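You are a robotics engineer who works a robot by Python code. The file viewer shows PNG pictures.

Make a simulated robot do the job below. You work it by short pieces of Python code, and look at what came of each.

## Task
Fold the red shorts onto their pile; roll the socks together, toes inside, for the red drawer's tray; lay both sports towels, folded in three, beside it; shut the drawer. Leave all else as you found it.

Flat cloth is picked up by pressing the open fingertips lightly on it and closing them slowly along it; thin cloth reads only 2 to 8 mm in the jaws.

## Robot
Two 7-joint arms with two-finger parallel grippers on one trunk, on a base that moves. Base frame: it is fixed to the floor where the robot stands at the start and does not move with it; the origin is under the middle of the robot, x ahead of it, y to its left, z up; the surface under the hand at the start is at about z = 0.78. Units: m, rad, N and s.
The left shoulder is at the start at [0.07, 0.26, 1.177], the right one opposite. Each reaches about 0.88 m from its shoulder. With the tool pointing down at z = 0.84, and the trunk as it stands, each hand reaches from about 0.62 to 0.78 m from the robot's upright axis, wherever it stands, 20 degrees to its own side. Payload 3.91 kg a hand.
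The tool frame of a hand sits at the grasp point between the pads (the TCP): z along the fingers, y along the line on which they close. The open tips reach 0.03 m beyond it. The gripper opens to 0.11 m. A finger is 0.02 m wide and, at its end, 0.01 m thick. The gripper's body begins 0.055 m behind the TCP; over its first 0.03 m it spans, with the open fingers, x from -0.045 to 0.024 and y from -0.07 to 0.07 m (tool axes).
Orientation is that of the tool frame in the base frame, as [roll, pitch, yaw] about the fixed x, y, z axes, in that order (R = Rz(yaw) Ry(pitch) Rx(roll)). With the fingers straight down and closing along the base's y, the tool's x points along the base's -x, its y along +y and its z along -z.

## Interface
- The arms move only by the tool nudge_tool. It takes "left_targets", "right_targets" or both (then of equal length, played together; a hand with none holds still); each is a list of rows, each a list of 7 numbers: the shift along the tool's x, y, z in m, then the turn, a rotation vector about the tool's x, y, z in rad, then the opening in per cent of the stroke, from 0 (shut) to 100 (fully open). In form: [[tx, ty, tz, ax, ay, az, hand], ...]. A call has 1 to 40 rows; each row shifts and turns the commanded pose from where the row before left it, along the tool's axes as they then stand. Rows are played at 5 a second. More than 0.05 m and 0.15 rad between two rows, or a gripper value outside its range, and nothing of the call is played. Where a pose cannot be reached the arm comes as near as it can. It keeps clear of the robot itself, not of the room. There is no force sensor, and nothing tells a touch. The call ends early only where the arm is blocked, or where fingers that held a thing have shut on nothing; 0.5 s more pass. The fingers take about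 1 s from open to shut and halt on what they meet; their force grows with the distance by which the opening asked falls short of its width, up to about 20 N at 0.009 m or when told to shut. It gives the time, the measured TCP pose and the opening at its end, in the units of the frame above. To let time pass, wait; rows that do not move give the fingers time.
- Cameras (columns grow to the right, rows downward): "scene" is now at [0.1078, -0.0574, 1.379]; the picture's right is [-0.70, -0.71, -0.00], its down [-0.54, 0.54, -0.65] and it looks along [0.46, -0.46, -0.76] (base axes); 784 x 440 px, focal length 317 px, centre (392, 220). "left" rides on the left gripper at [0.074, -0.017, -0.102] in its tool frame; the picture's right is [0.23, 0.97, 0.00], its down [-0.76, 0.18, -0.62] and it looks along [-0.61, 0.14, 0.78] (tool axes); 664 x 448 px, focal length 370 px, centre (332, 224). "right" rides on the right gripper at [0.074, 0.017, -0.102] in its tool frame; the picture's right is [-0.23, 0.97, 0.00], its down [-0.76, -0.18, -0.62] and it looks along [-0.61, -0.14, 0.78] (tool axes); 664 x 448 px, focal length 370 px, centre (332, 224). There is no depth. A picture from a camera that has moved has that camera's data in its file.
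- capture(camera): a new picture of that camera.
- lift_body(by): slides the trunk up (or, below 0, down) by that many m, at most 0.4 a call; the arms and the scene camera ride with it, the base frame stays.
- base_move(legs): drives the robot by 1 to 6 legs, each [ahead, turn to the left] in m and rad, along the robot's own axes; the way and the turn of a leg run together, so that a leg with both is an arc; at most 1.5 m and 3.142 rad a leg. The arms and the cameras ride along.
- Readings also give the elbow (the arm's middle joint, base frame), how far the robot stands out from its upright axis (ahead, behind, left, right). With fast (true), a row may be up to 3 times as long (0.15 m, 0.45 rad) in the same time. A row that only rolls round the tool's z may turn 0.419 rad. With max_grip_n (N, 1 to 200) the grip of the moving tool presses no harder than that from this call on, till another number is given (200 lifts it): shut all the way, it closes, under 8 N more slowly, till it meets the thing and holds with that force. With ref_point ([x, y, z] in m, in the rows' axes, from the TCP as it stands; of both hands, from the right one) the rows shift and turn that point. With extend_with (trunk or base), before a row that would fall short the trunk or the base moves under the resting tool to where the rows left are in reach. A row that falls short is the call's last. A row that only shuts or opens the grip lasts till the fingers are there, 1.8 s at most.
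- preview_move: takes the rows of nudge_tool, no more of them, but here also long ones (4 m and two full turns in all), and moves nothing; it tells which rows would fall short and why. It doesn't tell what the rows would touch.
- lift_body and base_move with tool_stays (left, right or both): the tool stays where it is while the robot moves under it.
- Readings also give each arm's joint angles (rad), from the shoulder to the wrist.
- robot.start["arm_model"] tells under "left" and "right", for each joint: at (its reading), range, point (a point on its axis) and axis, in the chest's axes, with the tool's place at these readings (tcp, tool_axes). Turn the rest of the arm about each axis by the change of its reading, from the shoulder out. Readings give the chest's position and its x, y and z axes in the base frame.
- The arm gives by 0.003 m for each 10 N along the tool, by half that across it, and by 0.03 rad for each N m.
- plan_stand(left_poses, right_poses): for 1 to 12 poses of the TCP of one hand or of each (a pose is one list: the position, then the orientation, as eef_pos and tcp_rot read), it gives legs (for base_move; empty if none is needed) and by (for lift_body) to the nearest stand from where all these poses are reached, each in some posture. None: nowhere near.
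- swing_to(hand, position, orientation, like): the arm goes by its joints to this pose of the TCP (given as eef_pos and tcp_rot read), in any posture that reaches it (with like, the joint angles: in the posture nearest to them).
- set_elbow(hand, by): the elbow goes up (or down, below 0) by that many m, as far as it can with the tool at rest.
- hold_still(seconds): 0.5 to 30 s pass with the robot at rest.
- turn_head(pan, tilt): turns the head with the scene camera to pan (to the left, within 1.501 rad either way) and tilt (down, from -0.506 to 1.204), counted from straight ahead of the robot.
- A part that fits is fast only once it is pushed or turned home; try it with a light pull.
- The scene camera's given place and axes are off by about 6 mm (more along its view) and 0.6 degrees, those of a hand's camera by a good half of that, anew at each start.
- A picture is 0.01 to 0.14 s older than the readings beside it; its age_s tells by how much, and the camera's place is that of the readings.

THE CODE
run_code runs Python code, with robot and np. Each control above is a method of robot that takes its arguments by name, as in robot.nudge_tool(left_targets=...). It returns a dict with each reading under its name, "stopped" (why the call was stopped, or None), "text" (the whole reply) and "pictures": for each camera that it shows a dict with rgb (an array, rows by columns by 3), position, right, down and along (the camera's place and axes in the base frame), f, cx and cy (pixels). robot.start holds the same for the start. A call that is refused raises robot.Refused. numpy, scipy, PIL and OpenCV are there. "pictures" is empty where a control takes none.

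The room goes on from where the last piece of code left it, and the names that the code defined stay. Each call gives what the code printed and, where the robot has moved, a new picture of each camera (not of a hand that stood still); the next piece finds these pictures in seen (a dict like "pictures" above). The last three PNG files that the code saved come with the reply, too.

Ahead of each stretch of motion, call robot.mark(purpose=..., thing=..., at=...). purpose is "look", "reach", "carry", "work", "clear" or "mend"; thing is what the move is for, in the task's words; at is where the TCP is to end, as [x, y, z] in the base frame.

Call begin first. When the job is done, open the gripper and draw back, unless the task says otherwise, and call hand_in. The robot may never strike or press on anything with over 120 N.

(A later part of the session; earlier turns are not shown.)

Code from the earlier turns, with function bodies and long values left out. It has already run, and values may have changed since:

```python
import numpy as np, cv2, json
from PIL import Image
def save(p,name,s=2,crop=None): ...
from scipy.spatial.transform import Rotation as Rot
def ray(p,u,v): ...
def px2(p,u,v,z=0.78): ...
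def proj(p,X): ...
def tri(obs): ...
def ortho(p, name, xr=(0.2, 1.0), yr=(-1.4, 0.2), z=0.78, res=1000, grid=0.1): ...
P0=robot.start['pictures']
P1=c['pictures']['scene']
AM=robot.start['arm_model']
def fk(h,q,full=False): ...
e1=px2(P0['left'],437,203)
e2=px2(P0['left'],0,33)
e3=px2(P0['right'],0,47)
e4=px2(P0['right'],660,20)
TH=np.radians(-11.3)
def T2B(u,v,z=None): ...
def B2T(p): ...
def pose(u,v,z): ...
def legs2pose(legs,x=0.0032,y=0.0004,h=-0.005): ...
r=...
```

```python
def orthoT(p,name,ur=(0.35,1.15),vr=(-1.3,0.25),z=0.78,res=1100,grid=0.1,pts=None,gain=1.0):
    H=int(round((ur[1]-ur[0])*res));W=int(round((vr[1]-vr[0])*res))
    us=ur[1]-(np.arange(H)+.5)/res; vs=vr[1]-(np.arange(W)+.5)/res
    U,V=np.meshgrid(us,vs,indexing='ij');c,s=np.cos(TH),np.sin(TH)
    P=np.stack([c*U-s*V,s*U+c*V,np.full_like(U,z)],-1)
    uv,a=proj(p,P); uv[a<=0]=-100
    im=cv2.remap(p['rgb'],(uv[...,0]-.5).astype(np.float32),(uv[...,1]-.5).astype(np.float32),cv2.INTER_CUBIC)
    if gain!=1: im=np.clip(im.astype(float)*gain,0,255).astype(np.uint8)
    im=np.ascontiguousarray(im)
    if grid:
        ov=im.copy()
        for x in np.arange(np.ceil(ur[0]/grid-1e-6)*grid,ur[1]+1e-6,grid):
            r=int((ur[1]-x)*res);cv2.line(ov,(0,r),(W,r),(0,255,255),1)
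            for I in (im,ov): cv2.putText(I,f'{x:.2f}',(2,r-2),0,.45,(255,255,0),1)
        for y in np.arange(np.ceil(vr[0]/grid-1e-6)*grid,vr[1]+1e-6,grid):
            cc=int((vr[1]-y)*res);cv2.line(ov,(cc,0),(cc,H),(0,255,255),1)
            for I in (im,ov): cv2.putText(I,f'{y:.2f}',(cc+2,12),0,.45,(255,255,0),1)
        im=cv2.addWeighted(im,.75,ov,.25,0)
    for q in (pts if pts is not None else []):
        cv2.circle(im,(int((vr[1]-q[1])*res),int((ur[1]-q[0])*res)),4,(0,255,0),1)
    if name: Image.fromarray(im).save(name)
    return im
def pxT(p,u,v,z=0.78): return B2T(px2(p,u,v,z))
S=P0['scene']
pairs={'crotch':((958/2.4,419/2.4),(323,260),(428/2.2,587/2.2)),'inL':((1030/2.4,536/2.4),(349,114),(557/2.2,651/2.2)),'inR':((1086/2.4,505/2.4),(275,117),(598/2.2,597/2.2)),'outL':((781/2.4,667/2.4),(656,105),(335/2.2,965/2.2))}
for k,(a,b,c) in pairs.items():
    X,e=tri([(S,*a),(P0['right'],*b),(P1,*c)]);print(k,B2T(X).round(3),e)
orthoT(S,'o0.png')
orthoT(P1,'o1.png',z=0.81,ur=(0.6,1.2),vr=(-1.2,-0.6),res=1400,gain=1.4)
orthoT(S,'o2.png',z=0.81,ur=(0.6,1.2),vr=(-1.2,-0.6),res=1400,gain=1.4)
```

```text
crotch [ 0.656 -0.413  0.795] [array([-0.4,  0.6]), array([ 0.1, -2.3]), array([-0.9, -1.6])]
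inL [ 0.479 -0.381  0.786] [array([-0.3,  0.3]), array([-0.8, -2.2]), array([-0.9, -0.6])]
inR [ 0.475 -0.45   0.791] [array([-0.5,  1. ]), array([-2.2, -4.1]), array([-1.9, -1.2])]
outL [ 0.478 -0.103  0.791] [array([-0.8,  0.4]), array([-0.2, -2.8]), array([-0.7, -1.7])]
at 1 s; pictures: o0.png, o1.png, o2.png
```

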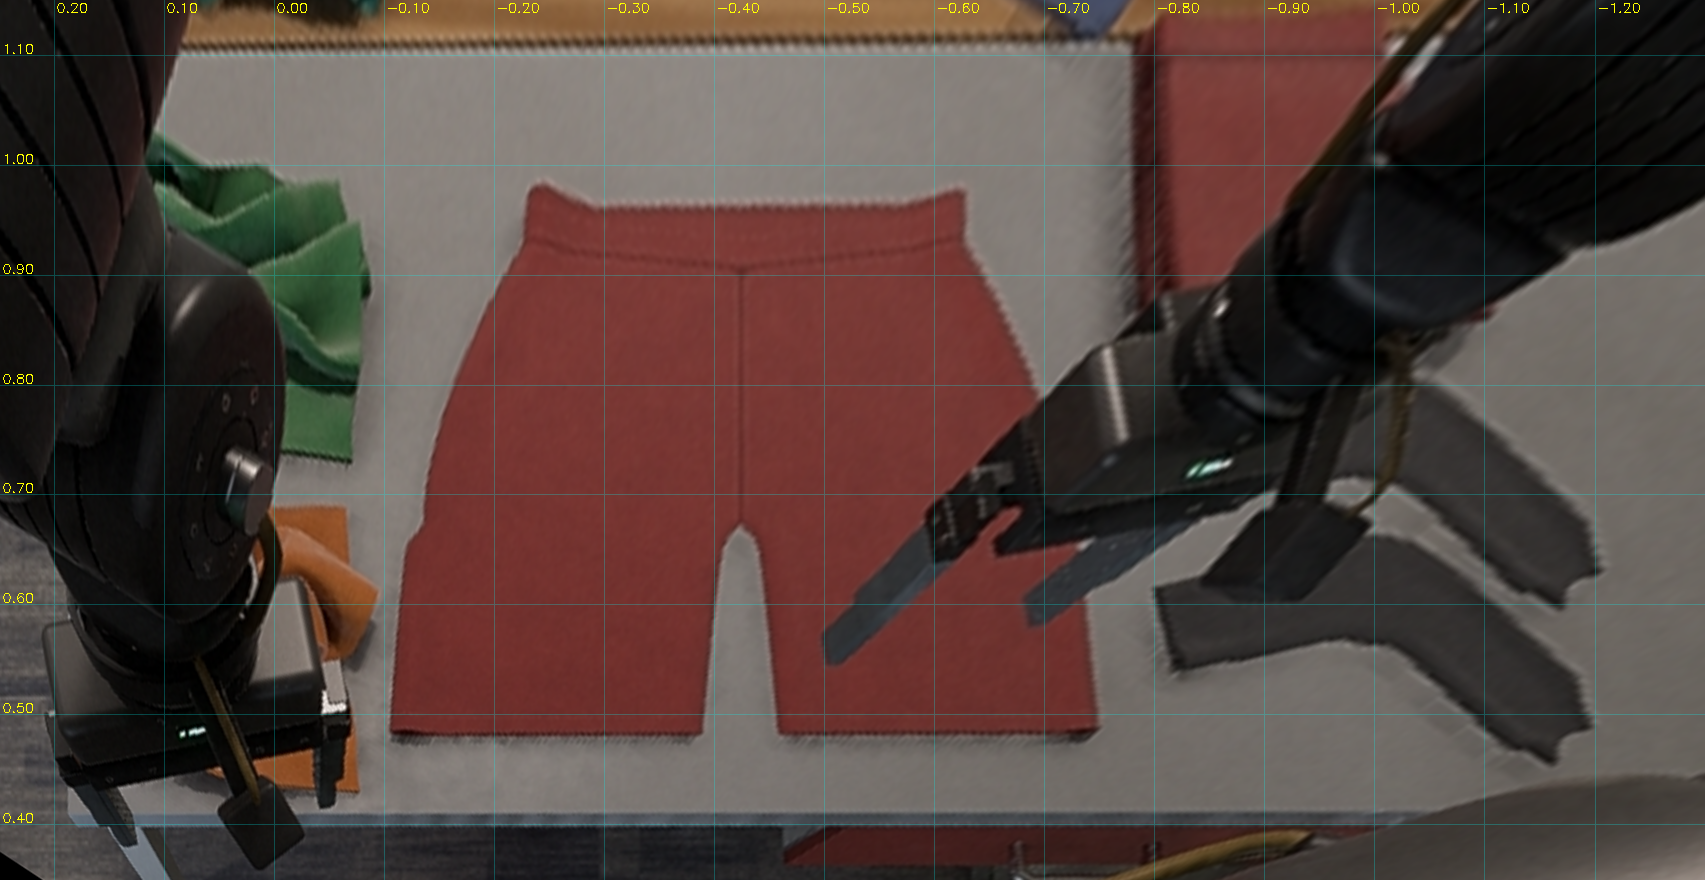

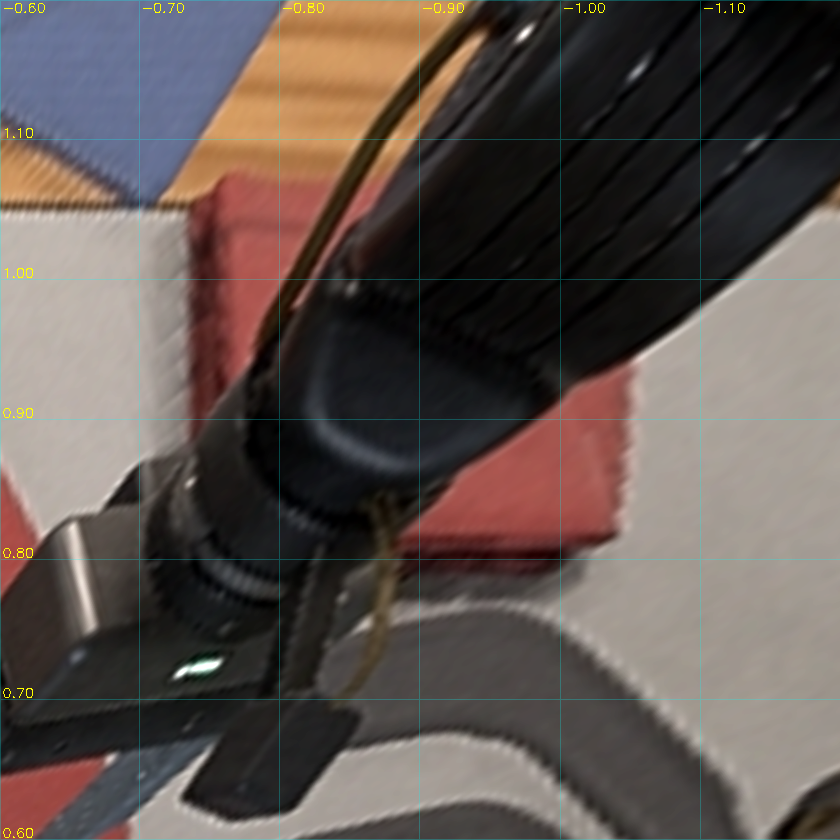

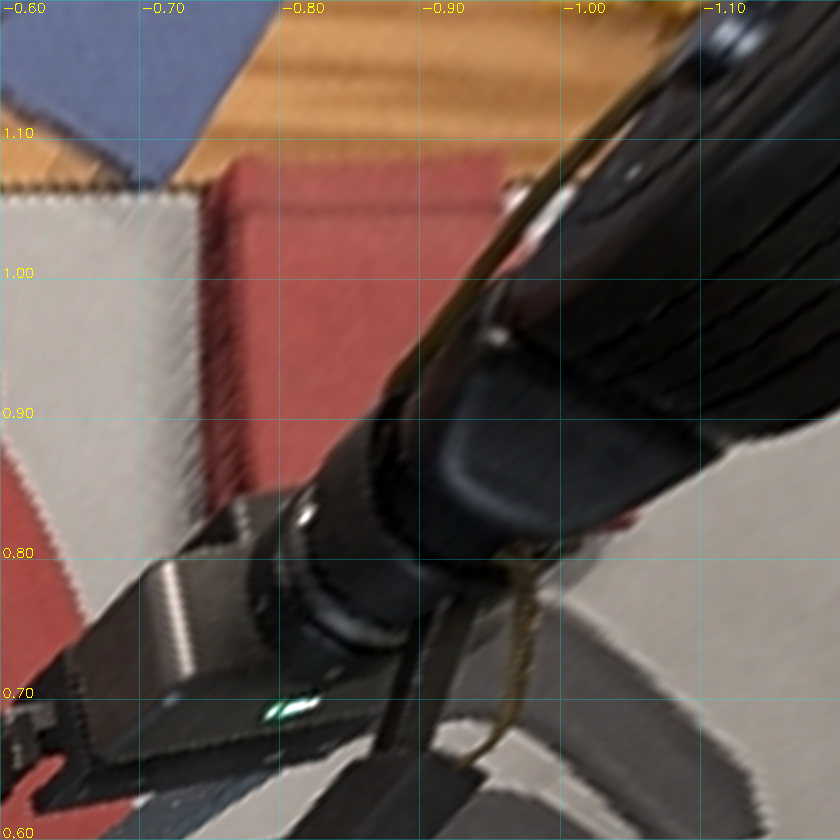

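```python
from scipy.spatial.transform import Slerp
from scipy.interpolate import PchipInterpolator
ST=dict(r)  # placeholder
ST=robot.capture(camera='scene'); print(ST.keys())
def Rz(a): return Rot.from_euler('z',a).as_matrix()
RD=np.diag([-1.,1,-1])
def ori(yaw=0,pitch=0,roll=0):
    """tool orientation in table axes, degrees. yaw: turn left; pitch: fingers lean forward (about closing axis); roll: fingers lean to the left"""
    return Rz(np.radians(yaw))@Rot.from_euler('y',-np.radians(pitch)).as_matrix()@Rot.from_euler('x',np.radians(roll)).as_matrix()@RD
print(ori(0,30,0)[:,2],ori(0,0,30)[:,2])
LIM={h:np.array(AM[h]['range']) for h in ('left','right')}
def ik(h,p,R,q0,it=60,pref=None):
    q=np.array(q0,float);lo,hi=LIM[h][:,0]+.03,LIM[h][:,1]-.03;mid=(lo+hi)/2
    for k in range(it):
        pos,Rt,pts,ax=fk(h,q,True)
        e=np.r_[p-pos,0.25*Rot.from_matrix(R@Rt.T).as_rotvec()]
        J=np.vstack([np.cross(ax,pos-pts).T,0.25*ax.T])
        w=np.ones(7)
        for _ in range(3):
            Jw=J*w;Jp=Jw.T@np.linalg.inv(Jw@Jw.T+2e-4*np.eye(6))
            g=-0.03*((q-mid)/(hi-lo)*2)**5*3 if k<it-12 else np.zeros(7)
            dq=w*(Jp@e+(np.eye(7)-Jp@Jw)@g)
            bad=((q+dq>hi)&(q>=hi-1e-6))|((q+dq<lo)&(q<=lo+1e-6))
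            if not bad.any():break
            w[bad]=0
        n=np.abs(dq).max()
        if n>0.3:dq*=0.3/n
        q=np.clip(q+dq,lo,hi)
    pos,Rt,pts,ax=fk(h,q,True)
    return q,np.linalg.norm(p-pos),np.linalg.norm(Rot.from_matrix(R@Rt.T).as_rotvec()),pts
def toChest(stand,p,R):
    u0,v0,th,zc=stand;Q=Rz(-np.radians(th))
    return Q@(np.array(p)-[u0,v0,zc]),Q@R
Q0={h:np.array(robot.start[h+'_joint angles']) for h in ('left','right')}
def segd(a,b,c,d):
    t=np.linspace(0,1,12)[:,None];A=a+(b-a)*t;B=c+(d-c)*t
    return np.linalg.norm(A[:,None]-B[None],axis=-1).min()
def chk(seq,q=None):
    q=dict(q or Q0)
    for stand,L,Rr in seq:
        out=[];ch={}
        for h,t in (('left',L),('right',Rr)):
            if t is None: continue
            p,R=toChest(stand,t[0],t[1]);q[h],ep,er,pts=ik(h,p,R,q[h])
            ch[h]=[pts[1],pts[3],pts[4],pts[5],p]
            out.append(f"{h[0]} p{p.round(2)} e{ep*1000:.0f}mm/{er:.2f} q{q[h].round(1)} elb{pts[3].round(2)}")
        d=min(segd(ch['left'][i],ch['left'][i+1],ch['right'][j],ch['right'][j+1]) for i in range(4) for j in range(4)) if len(ch)==2 else 0
        print(' | '.join(out),f'd={d:.2f}')
    return q
sA=(0.12,-0.06,-40,1.176);sB=(0.36,-0.26,-40,1.176)
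chk([(sA,([0.92,-0.245,0.81],ori(0,35)),([0.52,-0.125,0.81],ori(0,15))),
     (sA,([0.92,-0.30,0.96],ori(0,35)),([0.52,-0.22,1.0],ori(0,15))),
     (sA,([0.92,-0.42,0.99],ori(0,35)),([0.52,-0.42,1.08],ori(0,15))),
     (sB,([0.92,-0.42,0.99],ori(0,35)),([0.52,-0.42,1.08],ori(0,15))),
     (sB,([0.92,-0.59,0.82],ori(0,25)),([0.52,-0.71,0.82],ori(0,0)))]);
```

```text
dict_keys(['stopped', 'text', 'taken', 'pictures'])
[ 0.5        0.        -0.8660254] [ 0.         0.5       -0.8660254]
l p[ 0.73  0.37 -0.37] e11mm/0.06 q[ 1.6  0.3 -2.5  1.1 -0.8 -0.2 -3. ] elb[0.44 0.34 0.  ] | r p[ 0.35  0.21 -0.37] e355mm/0.52 q[-1.1  2.5  1.2  2.5 -0.7 -0.   3. ] elb[ 0.37 -0.45  0.13] d=0.33
l p[ 0.77  0.33 -0.22] e13mm/0.07 q[ 1.9  0.2 -2.5  1.1 -0.9  0.  -3. ] elb[0.43 0.31 0.1 ] | r p[ 0.41  0.13 -0.18] e198mm/0.61 q[-1.1  2.5  1.3  2.5 -0.7 -0.2  3. ] elb[ 0.37 -0.45  0.14] d=0.28
l p[ 0.84  0.24 -0.19] e38mm/0.17 q[ 1.8 -0.  -2.5  0.8 -0.9  0.2 -3. ] elb[0.44 0.23 0.07] | r p[ 0.54 -0.02 -0.1 ] e90mm/0.32 q[-1.1  2.5  1.4  2.1 -1.   0.1  2.4] elb[ 0.37 -0.45  0.14] d=0.22
l p[ 0.53  0.24 -0.19] e0mm/0.00 q[ 2.1  0.2 -2.3  2.1 -1.3 -0.2 -2.3] elb[0.4  0.31 0.19] | r p[ 0.23 -0.02 -0.1 ] e130mm/0.34 q[-1.   2.5  1.7  2.5 -1.   0.5  3. ] elb[ 0.35 -0.45  0.18] d=0.27
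l p[ 0.64  0.11 -0.36] e0mm/0.00 q[ 1.6 -0.1 -2.2  1.2 -1.2 -0.1 -2.7] elb[0.45 0.2  0.  ] | r p[ 0.41 -0.24 -0.36] e48mm/0.12 q[-1.1  2.5  0.5  2.2 -0.6 -0.1  2.2] elb[ 0.37 -0.46  0.12] d=0.36
at 1 s; pictures: none, as the robot has not moved
```

```python
QD={'left':np.array([0.5,0.4,0.0,1.3,-0.3,-1.5,0.0]),'right':np.array([0.5,0.4,0.0,1.3,-0.3,-1.5,0.0])}
for h in QD:
    p,R=fk(h,QD[h]);print(h,p.round(2),R.round(2).tolist())
    p,R=fk(h,[0.5,0,0,1.0,0,1.5,0]);print(h,p.round(2),R.round(2).tolist())
```

```text
left [ 0.62  0.5  -0.42] [[-0.96, 0.11, 0.26], [0.2, 0.91, 0.36], [-0.2, 0.4, -0.9]]
left [ 0.61  0.26 -0.18] [[0.99, 0.0, 0.14], [-0.0, 1.0, 0.0], [-0.14, -0.0, 0.99]]
right [ 0.62 -0.5  -0.42] [[-0.96, -0.11, 0.26], [-0.2, 0.91, -0.36], [-0.2, -0.4, -0.9]]
right [ 0.61 -0.26 -0.18] [[0.99, -0.0, 0.14], [-0.0, 1.0, 0.0], [-0.14, -0.0, 0.99]]
at 1 s; pictures: none, as the robot has not moved
```

```python
for zc in (1.25,1.32):
    sA=(0.14,-0.075,-40,zc);sB=(0.37,-0.27,-40,zc)
    print(zc)
    chk([(sA,([0.92,-0.245,0.81],ori(0,35)),([0.52,-0.125,0.81],ori(0,25))),
     (sA,([0.92,-0.30,0.96],ori(0,35)),([0.52,-0.22,1.0],ori(0,35))),
     (sB,([0.92,-0.42,0.99],ori(0,35)),([0.52,-0.50,1.06],ori(0,35))),
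     (sB,([0.92,-0.59,0.82],ori(0,25)),([0.52,-0.71,0.82],ori(0,15)))],q=QD)
```

```text
1.25
l p[ 0.71  0.37 -0.44] e0mm/0.00 q[ 0.6  0.2 -0.4  1.1  0.3 -1.2  0.7] elb[ 0.32  0.33 -0.28] | r p[ 0.32  0.21 -0.44] e0mm/0.00 q[ 0.3 -0.3 -1.2  1.6 -0.5 -1.5  1. ] elb[ 0.2  -0.14 -0.33] d=0.17
l p[ 0.74  0.33 -0.29] e0mm/0.00 q[ 0.9  0.2 -0.5  1.2  0.3 -1.6  0.6] elb[ 0.37  0.33 -0.22] | r p[ 0.38  0.13 -0.25] e0mm/0.00 q[ 0.5 -0.2 -1.1  2.1  0.1 -1.9  0.3] elb[ 0.25 -0.15 -0.32] d=0.19
l p[ 0.52  0.24 -0.26] e30mm/0.14 q[ 0.5  0.4 -0.6  2.1  0.  -2.   1.2] elb[ 0.25  0.39 -0.31] | r p[ 0.26 -0.08 -0.19] e139mm/0.00 q[ 0.6  0.2 -1.4  2.5  0.6 -2.   0.3] elb[ 0.3  -0.31 -0.3 ] d=0.32
l p[ 0.63  0.11 -0.43] e0mm/0.00 q[ 0.7  0.  -0.7  1.3  0.  -1.7  1.3] elb[ 0.32  0.24 -0.29] | r p[ 0.4  -0.24 -0.43] e0mm/0.00 q[ 0.   0.2 -0.3  2.2  0.8 -2.  -1.1] elb[ 0.1  -0.32 -0.37] d=0.37
1.32
l p[ 0.71  0.37 -0.51] e0mm/0.00 q[ 0.7  0.2 -0.4  0.8  0.3 -1.   0.7] elb[ 0.32  0.31 -0.28] | r p[ 0.32  0.21 -0.51] e0mm/0.00 q[ 0.4 -0.2 -1.4  1.4 -0.4 -1.3  1.1] elb[ 0.22 -0.15 -0.33] d=0.18
l p[ 0.74  0.33 -0.36] e0mm/0.00 q[ 0.8  0.2 -0.5  1.1  0.3 -1.4  0.7] elb[ 0.36  0.31 -0.24] | r p[ 0.38  0.13 -0.32] e0mm/0.00 q[ 0.3 -0.2 -1.   2.  -0.2 -1.7  0.5] elb[ 0.2  -0.17 -0.35] d=0.19
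l p[ 0.52  0.24 -0.33] e7mm/0.03 q[ 0.5  0.4 -0.7  2.1  0.  -2.   1.3] elb[ 0.25  0.39 -0.31] | r p[ 0.26 -0.08 -0.26] e94mm/0.09 q[ 0.1  0.1 -0.9  2.5  0.  -2.   0.2] elb[ 0.13 -0.26 -0.38] d=0.31
l p[ 0.63  0.11 -0.5 ] e0mm/0.00 q[ 0.6 -0.  -0.8  1.  -0.  -1.5  1.4] elb[ 0.31  0.24 -0.29] | r p[ 0.4  -0.24 -0.5 ] e0mm/0.00 q[-0.1 -0.  -0.1  2.   0.8 -1.7 -1.4] elb[ 0.07 -0.25 -0.38] d=0.37
at 1 s; pictures: none, as the robot has not moved
```

```python
RT=Rz(TH)
class G: pass
G.st=dict(robot.start); G.cmd={}; G.op={'left':100.,'right':100.}
def meas(h):
    return B2T(np.array(G.st[h+'_eef_pos'],float)), RT.T@Rot.from_euler('xyz',G.st[h+'_tcp_rot']).as_matrix()
def stand():
    x,y,hd=G.st['robot x, y, heading'];t=B2T([x,y]);return (t[0],t[1],np.degrees(hd-TH),G.st['chest position'][2])
def upd(r,sync=()):
    for k,v in r.items():
        if k!='pictures': G.st[k]=v
    for h in sync: G.cmd[h]=meas(h)
    if r.get('stopped'): print('STOPPED:',r['stopped'])
    return r
def ypr(R):
    e=Rot.from_matrix(R@RD.T).as_euler('ZYX',degrees=True);return np.array([e[0],-e[1],e[2]]).round(1)
def show():
    print('t',G.st['time'],'stand',np.round(stand(),3))
    for h in ('left','right'):
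        p,R=meas(h);print(' ',h,p.round(4),ypr(R),'open',G.st[h+'_opening'],'dev',((p-G.cmd[h][0])*1000).round(1),'q',np.round(G.st[h+'_joint angles'],2),'elb',B2T(G.st[h+'_elbow']).round(2))
for h in ('left','right'): G.cmd[h]=meas(h)
def mark(purpose,thing,p): robot.mark(purpose=purpose,thing=thing,at=[float(x) for x in T2B(*p)])
def plan(wp,step=0.042,astep=0.13,ease=True,start=None):
    """wp: {hand:[(p,R,open%),...]} same length; None entries keep the last value"""
    W={}
    for h,l in wp.items():
        p,R=(start or G.cmd)[h];o=G.op[h];L=[(np.array(p),R,o)]
        for w in l:
            w=tuple(w)+(None,)*(3-len(w))
            L.append((L[-1][0] if w[0] is None else np.array(w[0],float),L[-1][1] if w[1] is None else w[1],L[-1][2] if w[2] is None else w[2]))
        W[h]=L
    n=len(next(iter(W.values())));steps=np.broadcast_to(step,(n-1,))
    c=[max(0.3,max(max(np.linalg.norm(L[i+1][0]-L[i][0])/steps[i],np.linalg.norm(Rot.from_matrix(L[i][1].T@L[i+1][1]).as_rotvec())/astep,abs(L[i+1][2]-L[i][2])/20) for L in W.values())) for i in range(n-1)]
    s=np.r_[0,np.cumsum(c)];N=max(1,int(np.ceil(s[-1]+(1 if ease and s[-1]>1.5 else 0))))
    while True:
        w=np.ones(N)
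        if ease and N>=3: w[0]=w[-1]=0.5
        t=np.cumsum(w)/w.sum()*s[-1];out={};ok=True
        for h,L in W.items():
            Pp=PchipInterpolator(s,np.array([x[0] for x in L]))(t);O=np.interp(t,s,[x[2] for x in L])
            Rs=Slerp(s,Rot.from_matrix(np.array([x[1] for x in L])))(np.clip(t,0,s[-1])).as_matrix()
            p0,R0=L[0][:2];rows=[]
            for p,R,o in zip(Pp,Rs,O):
                d=R0.T@(p-p0);a=Rot.from_matrix(R0.T@R).as_rotvec()
                if np.linalg.norm(d)>0.0495 or np.linalg.norm(a)>0.148: ok=False
                rows.append([float(x) for x in (*d,*a,np.clip(o,0,100))]);p0,R0=p,R
            out[h]=(rows,list(zip(Pp,Rs,O)))
        if ok: return out
        N+=1
def prev(left=None,right=None,**k):
    pl=plan({h:w for h,w in (('left',left),('right',right)) if w},**k)
    n=len(next(iter(pl.values()))[0])
    r=robot.preview_move(**{h+'_targets':v[0][:40] for h,v in pl.items()});print(n,'rows:',r['text'][:900]);return r
def go(left=None,right=None,step=0.042,astep=0.13,ease=True,quiet=False,**kw):
    pl=plan({h:w for h,w in (('left',left),('right',right)) if w},step,astep,ease)
    n=len(next(iter(pl.values()))[0])
    for i in range(0,n,40):
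        r=upd(robot.nudge_tool(**{h+'_targets':v[0][i:i+40] for h,v in pl.items()},**kw))
        for h,v in pl.items():
            p,R,o=v[1][min(i+40,n)-1];G.cmd[h]=(p,R);G.op[h]=float(o)
            if r.get('stopped') or np.linalg.norm(meas(h)[0]-p)>0.012: print('resync',h,(meas(h)[0]-p).round(3));G.cmd[h]=meas(h)
        if r.get('stopped'): break
    G.last=r
    if not quiet: show()
    return r
def fromChest(p,R,st=None):
    u0,v0,th,zc=st or stand();Q=Rz(np.radians(th));return Q@np.array(p)+[u0,v0,zc],Q@R
def swing(h,p,R,like):
    r=robot.swing_to(hand=h,position=[float(x) for x in T2B(*p)],orientation=[float(x) for x in Rot.from_matrix(RT@R).as_euler('xyz')],like=[float(x) for x in like])
    return upd(r,(h,))
def cap(c='scene'): return robot.capture(camera=c)['pictures'][c]
mark('reach','red shorts',[0.92,-0.245,0.95])
upd(robot.lift_body(by=0.12),('left','right'));show()
pl_,Rl_=np.array([0.58,0.30,-0.30]),ori(35,30)
pr_,Rr_=np.array([0.42,-0.04,-0.33]),ori(35,25)
ql,e1,e2,_=ik('left',pl_,Rl_,QD['left']);qr,e3,e4,_=ik('right',pr_,Rr_,QD['right']);print(ql.round(2),e1,e2,qr.round(2),e3,e4)
try:
    swing('left',*fromChest(pl_,Rl_),ql);show()
except robot.Refused as e: print('refused',e)
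```

```text
t 3.6 stand [3.0000e-03 1.0000e-03 1.1014e+01 1.2960e+00]
  left [0.3168 0.0219 1.1298] [11.3 -0.   0.1] open 0.1101 dev [0. 0. 0.] q [ 2.1  -0.15 -1.69  2.12 -1.12  0.34 -2.4 ] elb [0.35 0.25 1.48]
  right [ 0.4231 -0.3958  1.1367] [11.1 -0.1  0.2] open 0.1101 dev [0. 0. 0.] q [-0.19  2.14  0.09  2.31 -1.09  0.32  2.47] elb [ 0.25 -0.54  1.49]
[ 0.49  0.29 -0.33  1.9   0.03 -1.95  0.83] 1.6653345369377348e-16 2.635216804763085e-16 [ 0.19 -0.05 -0.62  2.21  0.15 -1.97 -0.11] 3.901238442535925e-16 3.263303202457284e-16
t 8.7 stand [3.0000e-03 1.0000e-03 1.1014e+01 1.2960e+00]
  left [0.5149 0.4062 0.9963] [46.1 29.9 -0. ] open 0.1101 dev [0. 0. 0.] q [ 0.5   0.28 -0.33  1.89  0.03 -1.95  0.83] elb [0.2  0.4  0.99]
  right [ 0.4227 -0.3959  1.1372] [11.1 -0.   0.2] open 0.1101 dev [-0.4 -0.1  0.5] q [-0.19  2.14  0.09  2.31 -1.09  0.32  2.47] elb [ 0.25 -0.54  1.49]
at 9 s; pictures: scene, right, left
```

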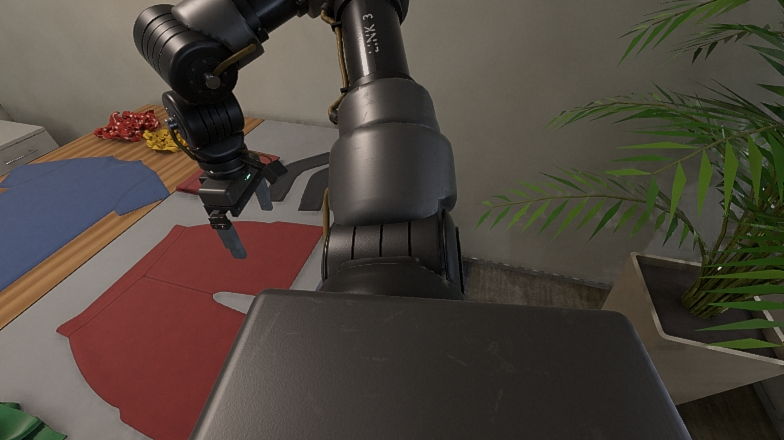

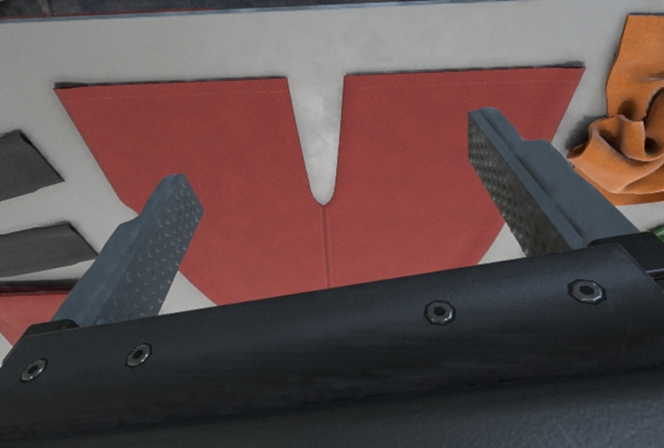

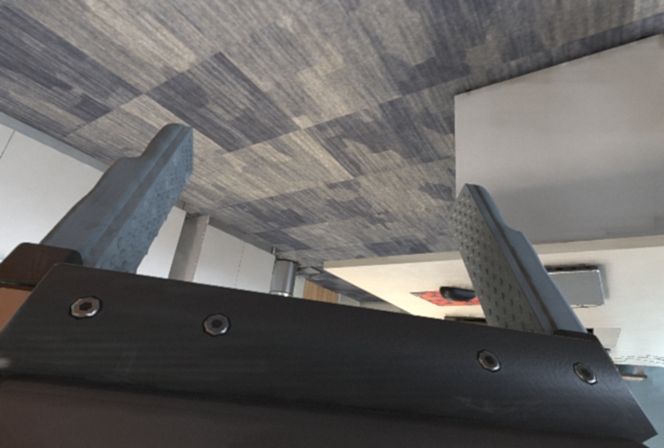

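```python
P2=seen['scene'];P2r=seen['right']
for a,b in [((484,196),(477,229)),((502,172.5),(492,208)),((559,90),(549,127)),((630,115),(616,166)),((654,232),(631,252)),((686,314),(662,334))]:
    X,e=tri([(P1,*a),(P2,*b)]);print(B2T(X).round(2),e)
for k,(a,b) in {'crotch':((323,260),(324,204)),'inL':((349,114),(345,74)),'inR':((275,117),(286,77)),'outL':((656,105),(585,66))}.items():
    X,e=tri([(P0['right'],*a),(P2r,*b)]);print(k,B2T(X).round(3),e)
mark('reach','red shorts',fromChest(pr_,Rr_)[0])
try:
    swing('right',*fromChest(pr_,Rr_),qr);show()
except robot.Refused as e: print('refused',e)
```

```text
[ 0.01 -0.76  0.87] [array([0.7, 0.1]), array([-0.6, -0.2])]
[-0.02 -0.8   0.93] [array([0., 0.]), array([-0., -0.])]
[-0.16 -1.15  1.02] [array([1.6, 0.1]), array([-1.5, -0.2])]
[-0.24 -0.8   1.11] [array([7.2, 0.3]), array([-6.3, -0.7])]
[-0.57 -1.04  0.63] [array([-2.5, -1.7]), array([2.2, 1.6])]
[-0.62 -0.77  0.56] [array([-0.1, -0. ]), array([0.1, 0. ])]
crotch [ 0.667 -0.414  0.787] [array([-0.1,  0. ]), array([0.1, 0. ])]
inL [ 0.479 -0.38   0.791] [array([0.1, 0. ]), array([-0.,  0.])]
inR [ 0.482 -0.45   0.783] [array([-0.4, -0.1]), array([0.4, 0.1])]
outL [ 0.48  -0.102  0.792] [array([ 0.3, -0.3]), array([-0.1,  0.3])]
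refused it found no way there; nothing moved
at 9 s; pictures: scene
```

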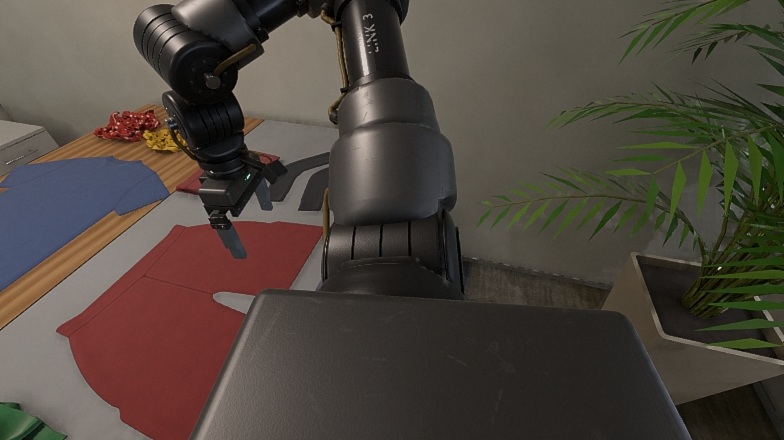

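```python
def jpath(h,qa,qb):
    ps=np.array([fk(h,qa+(qb-qa)*t)[0] for t in np.linspace(0,1,25)]);a,b=ps[0],ps[-1]
    t=np.clip((ps-a)@(b-a)/((b-a)@(b-a)),0,1);dev=np.linalg.norm(ps-(a+t[:,None]*(b-a)),axis=1).max()
    return dev,min(a[2],b[2])-ps[:,2].min(),ps
qa=np.array(G.st['right_joint angles'])
d,s,ps=jpath('right',qa,qr);print(d,s,ps[::3].round(2))
res=[]
for x in (0.36,0.45,0.55):
  for y in (-0.5,-0.35,-0.2,-0.05):
    for z in (-0.38,-0.3):
      for q0 in ([0.2,0.1,-0.5,2.0,0.2,-1.8,0],[0.5,0.8,-1.0,2.0,0.8,-1.2,0.0]):
        q,e1,e2,pts=ik('right',np.array([x,y,z]),ori(35,25),q0,it=30)
        if e1<1e-3 and e2<.01:
            d,s,_=jpath('right',qa,q);res.append((round(d,3),round(s,3),x,y,z,q.round(2).tolist()))
for t in sorted(res)[:14]:print(t)
```

```text
0.16298116552788514 0.030016225976798594 [[ 0.34 -0.47 -0.16]
 [ 0.38 -0.45 -0.21]
 [ 0.43 -0.43 -0.25]
 [ 0.47 -0.4  -0.28]
 [ 0.49 -0.37 -0.3 ]
 [ 0.5  -0.32 -0.33]
 [ 0.49 -0.24 -0.35]
 [ 0.47 -0.15 -0.36]
 [ 0.42 -0.04 -0.33]]
(np.float64(0.023), np.float64(0.0), 0.36, -0.5, -0.38, [-0.38, 1.68, -0.36, 2.03, -0.43, -0.09, 1.28])
(np.float64(0.036), np.float64(0.0), 0.36, -0.5, -0.3, [-0.6, 1.3, 0.63, 2.12, -1.27, -0.08, 1.31])
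(np.float64(0.041), np.float64(0.0), 0.45, -0.5, -0.3, [0.35, 1.32, -0.28, 1.87, -1.29, -0.09, 1.29])
(np.float64(0.049), np.float64(0.0), 0.45, -0.5, -0.38, [0.22, 1.22, -0.3, 1.75, -1.15, -0.18, 1.12])
(np.float64(0.056), np.float64(0.0), 0.36, -0.35, -0.38, [0.21, 1.2, -0.52, 2.33, -1.13, -0.54, 1.63])
(np.float64(0.074), np.float64(0.0), 0.45, -0.35, -0.38, [0.47, 1.02, -0.58, 2.06, -1.29, -0.48, 1.56])
(np.float64(0.087), np.float64(0.0), 0.55, -0.5, -0.3, [0.91, 1.12, -0.74, 1.47, -1.36, -0.12, 1.14])
(np.float64(0.1), np.float64(0.0), 0.55, -0.5, -0.38, [0.64, 0.98, -0.44, 1.33, -1.33, -0.28, 0.92])
(np.float64(0.101), np.float64(0.0), 0.55, -0.35, -0.38, [0.71, 0.85, -0.66, 1.67, -1.33, -0.46, 1.36])
(np.float64(0.139), np.float64(0.0), 0.36, -0.2, -0.38, [-0.14, 0.09, -0.28, 2.43, 0.56, -1.9, -0.81])
(np.float64(0.144), np.float64(0.0), 0.36, -0.2, -0.38, [0.05, 0.44, -0.74, 2.44, 1.04, -1.86, -0.72])
(np.float64(0.146), np.float64(0.019), 0.36, -0.05, -0.38, [0.04, 0.11, -0.76, 2.29, 0.15, -1.82, 0.03])
(np.float64(0.152), np.float64(0.004), 0.36, -0.05, -0.38, [0.39, 0.31, -1.28, 2.29, 0.78, -1.82, 0.0])
(np.float64(0.166), np.float64(0.0), 0.45, -0.2, -0.38, [0.07, -0.17, 0.01, 2.18, 0.28, -1.91, -0.88])
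at 9 s; pictures: none, as the robot has not moved
```

```python
def ik_near(h,p,R,q0,it=40):
    q=np.array(q0,float);lo,hi=LIM[h][:,0]+.05,LIM[h][:,1]-.05
    for k in range(it):
        pos,Rt,pts,ax=fk(h,q,True);e=np.r_[p-pos,0.25*Rot.from_matrix(R@Rt.T).as_rotvec()]
        J=np.vstack([np.cross(ax,pos-pts).T,0.25*ax.T]);dq=J.T@np.linalg.solve(J@J.T+1e-4*np.eye(6),e)
        n=np.abs(dq).max();q=np.clip(q+dq*min(1,0.3/max(n,1e-9)),lo,hi)
    return q,np.linalg.norm(e)
for p_,R_,q0 in [([0.45,-0.05,-0.37],ori(35,25),[0.6,0.3,-1.2,1.9,0.6,-1.6,0.1]),([0.45,-0.15,-0.37],ori(35,25),[0.6,0.5,-1.0,2.0,0.9,-1.6,-0.3]),([0.45,-0.2,-0.37],ori(20,25),[0.5,0.5,-0.8,2.0,0.8,-1.6,-0.3]),([0.48,-0.3,-0.37],ori(10,25),[0.4,0.5,-0.5,1.9,0.6,-1.6,-0.3])]:
    q,e=ik_near('right',np.array(p_),R_,q0);print(p_,q.round(2),round(e,4),np.round(jpath('right',qa,q)[:2],3))
    try:
        mark('reach','red shorts',fromChest(p_,R_)[0])
        swing('right',*fromChest(p_,R_),q);show();break
    except robot.Refused as e: print('refused',e)
```

```text
[0.45, -0.05, -0.37] [ 0.27  0.06 -0.76  2.07  0.61 -1.84 -0.38] 0.0 [0.175 0.014]
refused it found no way there; nothing moved
[0.45, -0.15, -0.37] [ 0.27  0.24 -0.71  2.17  1.01 -1.93 -0.78] 0.0 [0.175 0.001]
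refused it found no way there; nothing moved
[0.45, -0.2, -0.37] [ 0.21  0.32 -0.63  2.22  0.9  -1.88 -0.49] 0.0 [0.162 0.   ]
refused it found no way there; nothing moved
[0.48, -0.3, -0.37] [ 0.15  0.17 -0.13  2.13  0.7  -1.88 -0.66] 0.0 [0.188 0.   ]
refused it found no way there; nothing moved
at 9 s; pictures: scene
```

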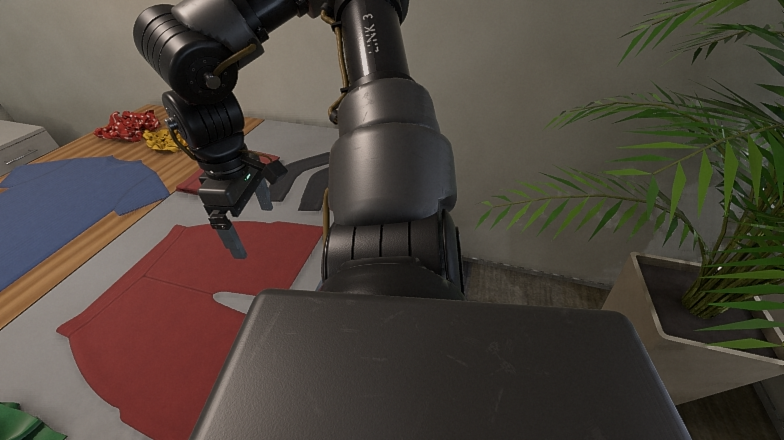

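```python
for h in LIM: LIM[h]=np.array(AM[h]['range']); LIM[h][5]=[-1.35,1.35]
QO=np.array([0.8,0.6,-1.1,1.9,-1.1,-0.6,1.3])
QOs={'right':QO,'left':QO*[1,1,1,1,1,1,1]}
for h in QOs:
    p,R=fk(h,QOs[h]);print(h,p.round(2),ypr(R))
for zc in (1.296,1.35):
    sA=(0.14,-0.075,-42,zc);sB=(0.30,-0.22,-42,zc);print(zc)
    chk([(sA,([0.92,-0.245,0.81],ori(0,35)),([0.53,-0.125,0.81],ori(0,25))),
     (sA,([0.92,-0.30,0.92],ori(0,40)),([0.53,-0.22,0.95],ori(0,35))),
     (sB,([0.92,-0.30,0.92],ori(0,40)),([0.53,-0.22,0.95],ori(0,35))),
     (sB,([0.92,-0.42,0.96],ori(0,40)),([0.53,-0.42,1.02],ori(0,35))),
     (sB,([0.92,-0.52,0.92],ori(0,40)),([0.53,-0.6,0.95],ori(0,35))),
     (sB,([0.92,-0.59,0.82],ori(0,35)),([0.53,-0.71,0.82],ori(0,20)))],q=QOs)
```

```text
right [ 0.48 -0.12 -0.41] [63.8 31.3 -3.7]
left [ 0.48  0.12 -0.41] [-63.8  31.3   3.7]
1.296
l p[ 0.69  0.4  -0.49] e0mm/0.00 q[ 0.8  0.5 -0.9  0.9 -0.5 -1.   1.8] elb[ 0.34  0.4  -0.22] | r p[ 0.32  0.22 -0.49] e0mm/0.00 q[ 0.7 -0.3 -1.5  1.3 -0.9 -1.2  1.8] elb[ 0.28 -0.11 -0.28] d=0.25
l p[ 0.73  0.35 -0.38] e0mm/0.00 q[ 1.   0.4 -0.9  1.  -0.8 -1.2  2.1] elb[ 0.38  0.39 -0.18] | r p[ 0.39  0.15 -0.35] e18mm/0.08 q[ 0.7 -0.2 -1.1  1.8 -1.4 -1.3  2. ] elb[ 0.31 -0.17 -0.28] d=0.28
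l p[ 0.51  0.36 -0.38] e32mm/0.15 q[ 0.7  0.8 -0.9  1.9 -1.4 -1.3  2.9] elb[ 0.26  0.51 -0.22] | r p[ 0.17  0.15 -0.35] e54mm/0.27 q[ 0.9 -0.3 -1.9  2.  -1.4 -1.3  3. ] elb[ 0.34 -0.11 -0.22] d=0.29
l p[ 0.59  0.27 -0.34] e49mm/0.18 q[ 0.9  0.5 -1.   1.6 -1.4 -1.3  2.9] elb[ 0.35  0.42 -0.2 ] | r p[ 0.3   0.01 -0.28] e35mm/0.19 q[ 1.4  0.1 -1.7  2.5 -1.4 -0.8  3. ] elb[ 0.44 -0.28 -0.08] d=0.30
l p[ 0.66  0.19 -0.38] e10mm/0.01 q[ 1.1  0.2 -1.1  1.  -1.4 -1.3  2.9] elb[ 0.41  0.29 -0.17] | r p[ 0.43 -0.13 -0.35] e0mm/0.00 q[ 1.2  0.7 -1.6  2.3 -1.  -0.8  2.1] elb[ 0.36 -0.47 -0.11] d=0.30
l p[ 0.71  0.14 -0.48] e0mm/0.00 q[ 1.  -0.1 -1.1  0.5 -0.6 -1.1  2.1] elb[ 0.39  0.21 -0.19] | r p[ 0.5  -0.21 -0.48] e0mm/0.00 q[ 1.   0.7 -1.5  1.7 -0.9 -0.5  1.6] elb[ 0.33 -0.48 -0.17] d=0.34
1.35
l p[ 0.69  0.4  -0.54] e0mm/0.00 q[ 0.8  0.3 -0.9  0.7 -0.3 -0.9  1.6] elb[ 0.34  0.37 -0.24] | r p[ 0.32  0.22 -0.54] e0mm/0.00 q[ 0.6 -0.3 -1.6  1.2 -0.6 -1.1  1.5] elb[ 0.26 -0.12 -0.3 ] d=0.24
l p[ 0.73  0.35 -0.43] e0mm/0.00 q[ 0.9  0.4 -0.9  0.9 -0.4 -1.2  1.7] elb[ 0.36  0.38 -0.21] | r p[ 0.39  0.15 -0.4 ] e0mm/0.00 q[ 0.9 -0.1 -1.4  1.7 -1.3 -1.2  2.2] elb[ 0.35 -0.18 -0.24] d=0.27
l p[ 0.51  0.36 -0.43] e15mm/0.07 q[ 0.7  0.7 -1.   1.8 -1.4 -1.3  3. ] elb[ 0.27  0.49 -0.23] | r p[ 0.17  0.15 -0.4 ] e38mm/0.18 q[ 0.8 -0.4 -1.9  1.9 -1.4 -1.3  2.9] elb[ 0.32 -0.1  -0.24] d=0.29
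l p[ 0.59  0.27 -0.39] e28mm/0.10 q[ 0.9  0.4 -1.1  1.5 -1.4 -1.3  3. ] elb[ 0.36  0.4  -0.21] | r p[ 0.3   0.01 -0.33] e25mm/0.13 q[ 1.3  0.1 -1.8  2.4 -1.4 -1.   3. ] elb[ 0.43 -0.27 -0.12] d=0.29
l p[ 0.66  0.19 -0.43] e0mm/0.00 q[ 1.   0.2 -1.1  1.  -1.2 -1.3  2.7] elb[ 0.39  0.3  -0.2 ] | r p[ 0.43 -0.13 -0.4 ] e0mm/0.00 q[ 0.9  0.7 -1.4  2.2 -0.9 -0.9  1.8] elb[ 0.31 -0.48 -0.19] d=0.30
l p[ 0.71  0.14 -0.53] e8mm/0.01 q[ 1.  -0.3 -0.9  0.1 -0.  -0.9  1.5] elb[ 0.37  0.14 -0.19] | r p[ 0.5  -0.21 -0.53] e0mm/0.00 q[ 0.8  0.7 -1.4  1.6 -0.8 -0.5  1.4] elb[ 0.31 -0.47 -0.21] d=0.34
at 9 s; pictures: none, as the robot has not moved
```

```python
done=False
for p_,R_,q0 in [([0.43,-0.03,-0.36],ori(38,25),[1.0,0.3,-1.5,2.0,-1.1,-0.9,1.9]),([0.43,-0.13,-0.36],ori(38,25),[1.1,0.7,-1.5,2.2,-1.0,-0.8,1.9]),([0.43,-0.25,-0.36],ori(38,25),[0.8,0.9,-1.0,2.2,-1.1,-0.6,1.7]),([0.45,-0.35,-0.33],ori(35,25),[0.6,1.1,-0.7,2.06,-1.29,-0.48,1.56])]:
    q,e=ik_near('right',np.array(p_),R_,q0);print(p_,q.round(2),round(e,4),np.round(jpath('right',qa,q)[:2],3))
    try:
        mark('reach','red shorts',fromChest(p_,R_)[0])
        swing('right',*fromChest(p_,R_),q);show();done=True;break
    except robot.Refused as e: print('refused',e)
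```

```text
[0.43, -0.03, -0.36] [ 1.25  0.24 -1.6   2.08 -1.42 -0.72  2.65] 0.0 [0.143 0.034]
refused it found no way there; nothing moved
[0.43, -0.13, -0.36] [ 1.23  0.56 -1.58  2.23 -1.3  -0.7   2.43] 0.0 [0.121 0.017]
t 15.8 stand [3.0000e-03 1.0000e-03 1.1014e+01 1.2960e+00]
  left [0.515  0.4061 0.996 ] [46. 30.  0.] open 0.1101 dev [ 0.1 -0.1 -0.3] q [ 0.5   0.28 -0.33  1.89  0.02 -1.94  0.83] elb [0.2  0.4  0.99]
  right [ 0.45   -0.0445  0.9362] [48.8 24.9  0.2] open 0.1101 dev [0. 0. 0.] q [ 1.25  0.56 -1.6   2.22 -1.28 -0.7   2.43] elb [ 0.47 -0.35  1.19]
at 16 s; pictures: scene, right
```

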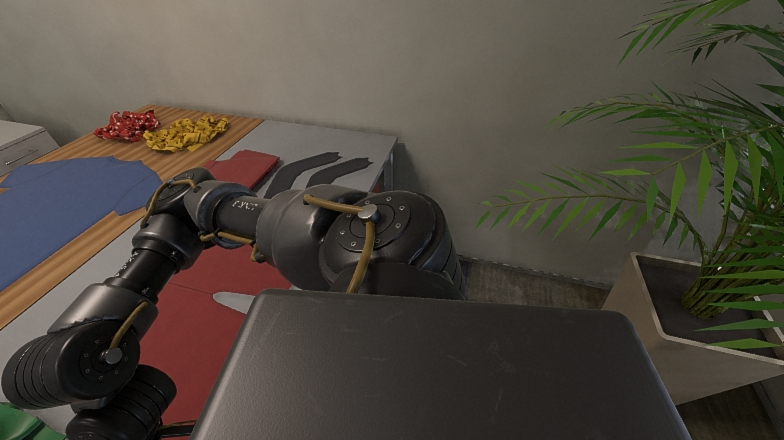

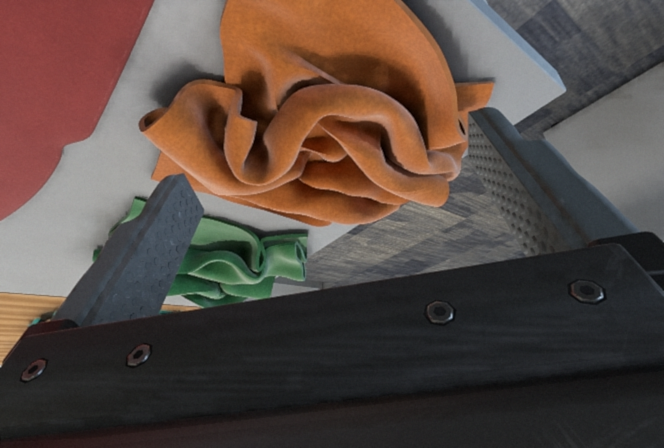

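```python
P3=seen['scene'];P3r=seen['right']
orthoT(P3,'o1.png',z=0.80,ur=(0.38,1.15),vr=(-1.3,-0.65),res=1300,gain=1.4)
mark('reach','red shorts',[0.53,-0.3,0.94])
upd(robot.base_move(legs=[[0,float(np.radians(-49))],[0.2,0]]),('left','right'))
upd(robot.turn_head(pan=0.15,tilt=0.95));show()
P4=cap();orthoT(P4,'o0.png',z=0.787)
```

```text
t 22.1 stand [  0.168  -0.124 -37.344   1.296]
  left [ 0.8098 -0.2407  0.996 ] [-2.5 30.  -0. ] open 0.1101 dev [-1.   0.8  1. ] q [ 0.5   0.28 -0.33  1.89  0.03 -1.94  0.83] elb [ 0.59 -0.01  0.99]
  right [ 0.4292 -0.4905  0.9356] [ 0.4 25.   0.1] open 0.1101 dev [-1.   0.7  0.8] q [ 1.24  0.56 -1.6   2.22 -1.27 -0.7   2.43] elb [ 0.21 -0.71  1.19]
at 22 s; pictures: scene, right, left, o1.png, o0.png
```

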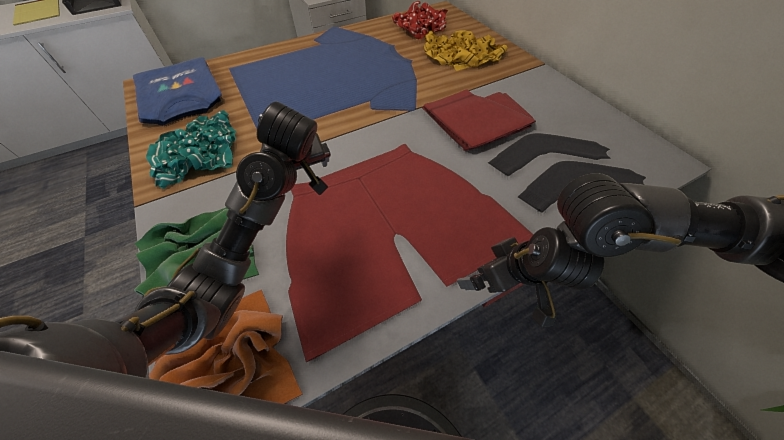

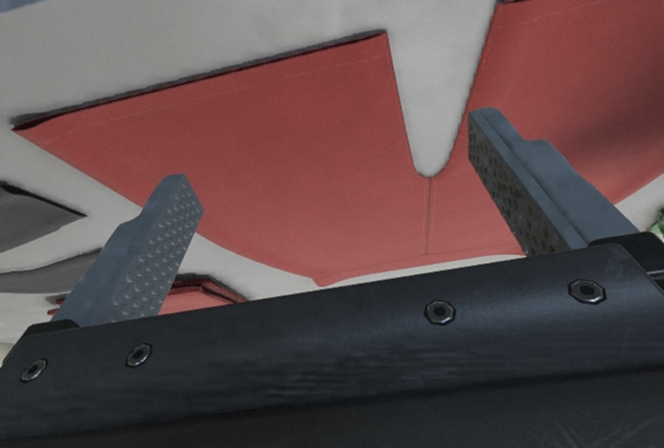

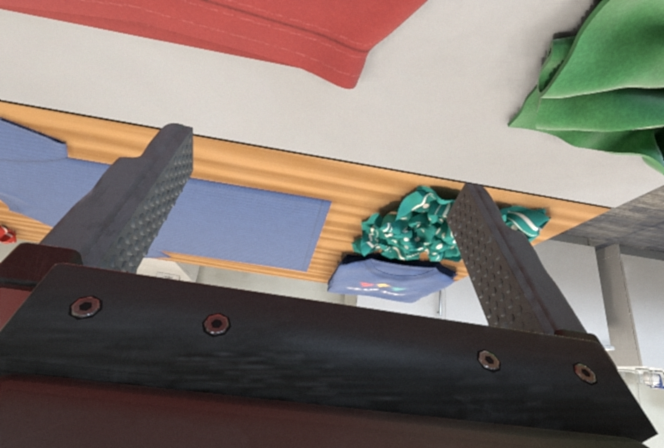

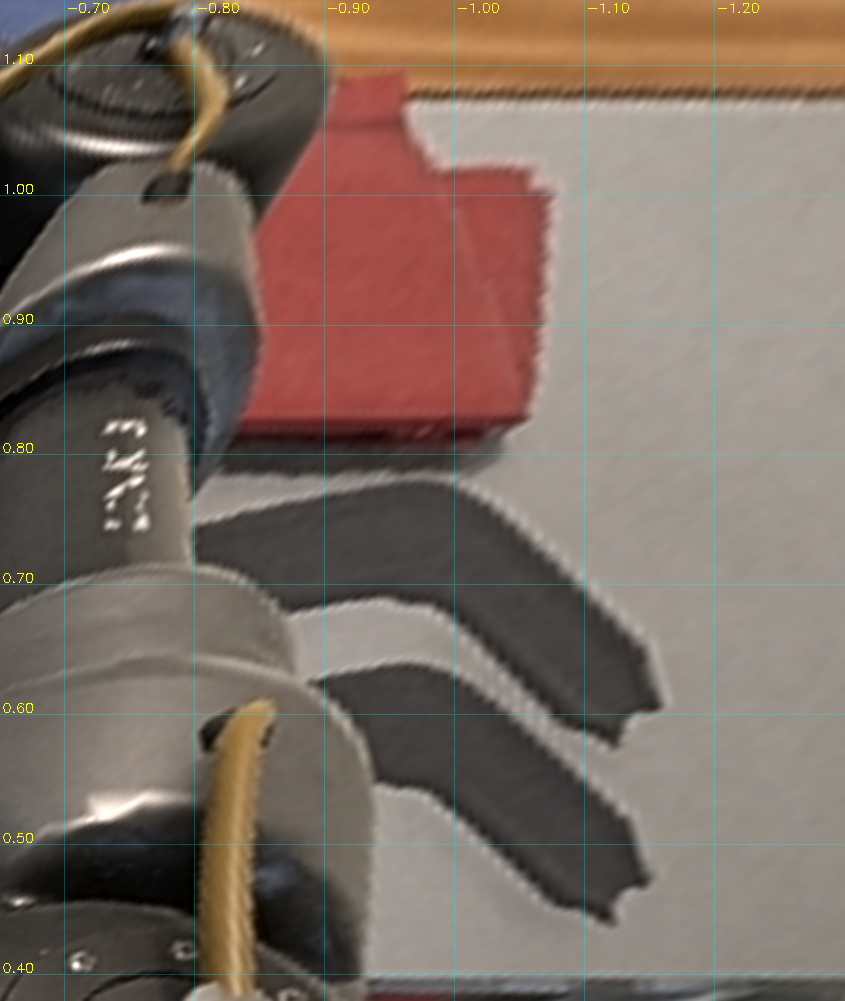

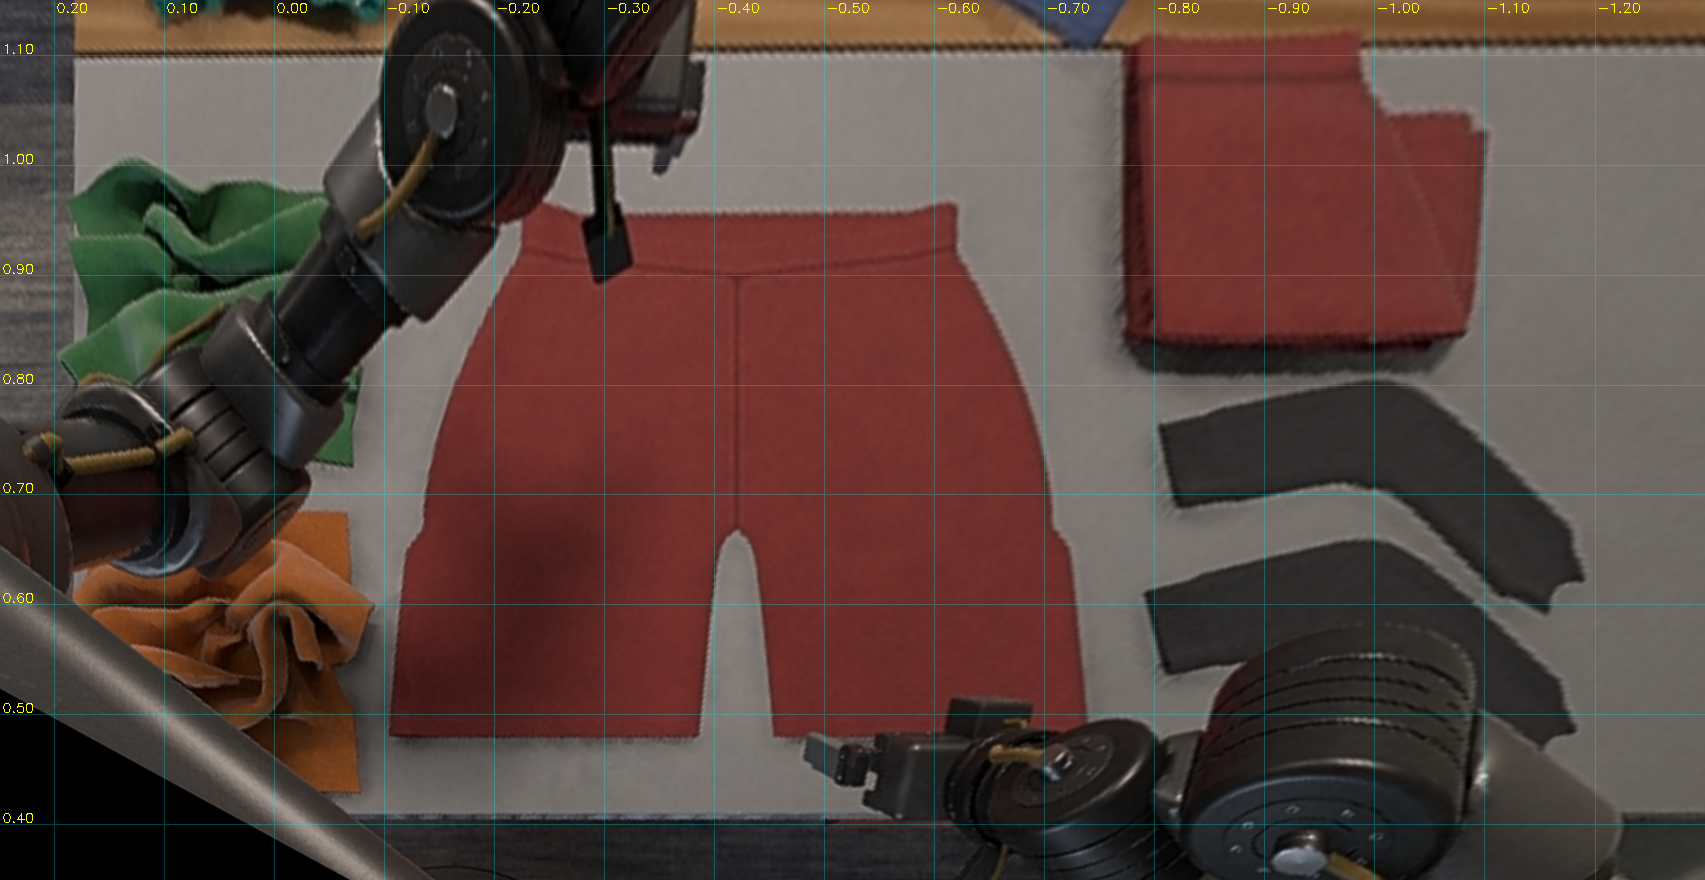

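```python
P4l=seen['left'];P4r=seen['right']
orthoT(P4l,'o0.png',z=0.787,ur=(0.8,1.1),vr=(-0.45,-0.1),res=2500,grid=0.05)
orthoT(P4,'o1.png',z=0.787,ur=(0.42,0.72),vr=(-0.35,0.0),res=2500,grid=0.05)
def tip(u,v,z,R,):
    """TCP position that puts the lowest edge of the fingertips at (u,v,z)"""
    s=-np.sign(R[2,0]) if abs(R[2,0])>0.03 else 0
    return np.array([u,v,z])-R[:,2]*0.03-R[:,0]*0.01*s
RL=ori(0,25);RR=ori(0,22)
pl=tip(0.935,-0.242,0.82,RL);pr=tip(0.53,-0.125,0.82,RR);print(pl,pr)
prev(left=[(pl+[0,0,0.05],RL,50),(pl,RL,50)],right=[(pr+[-0.01,-0.08,0.06],RR,50),(pr,RR,50)]);
```

```text
[ 0.93138453 -0.242       0.85141542] [ 0.52803364 -0.125       0.85156158]
11 rows: right hand would fall short: row 9, 10, 11 (row 9: the arm would meet the robot's body; short by 0.019 m and 0.0 rad; no clear posture reaches the last pose from here; it does with the tool turned by [0.244, -0.052, 0.105] rad about the base axes; with extend_with the robot looks for a place from which the rows are in reach)
at 22 s; pictures: scene, o0.png, o1.png
```

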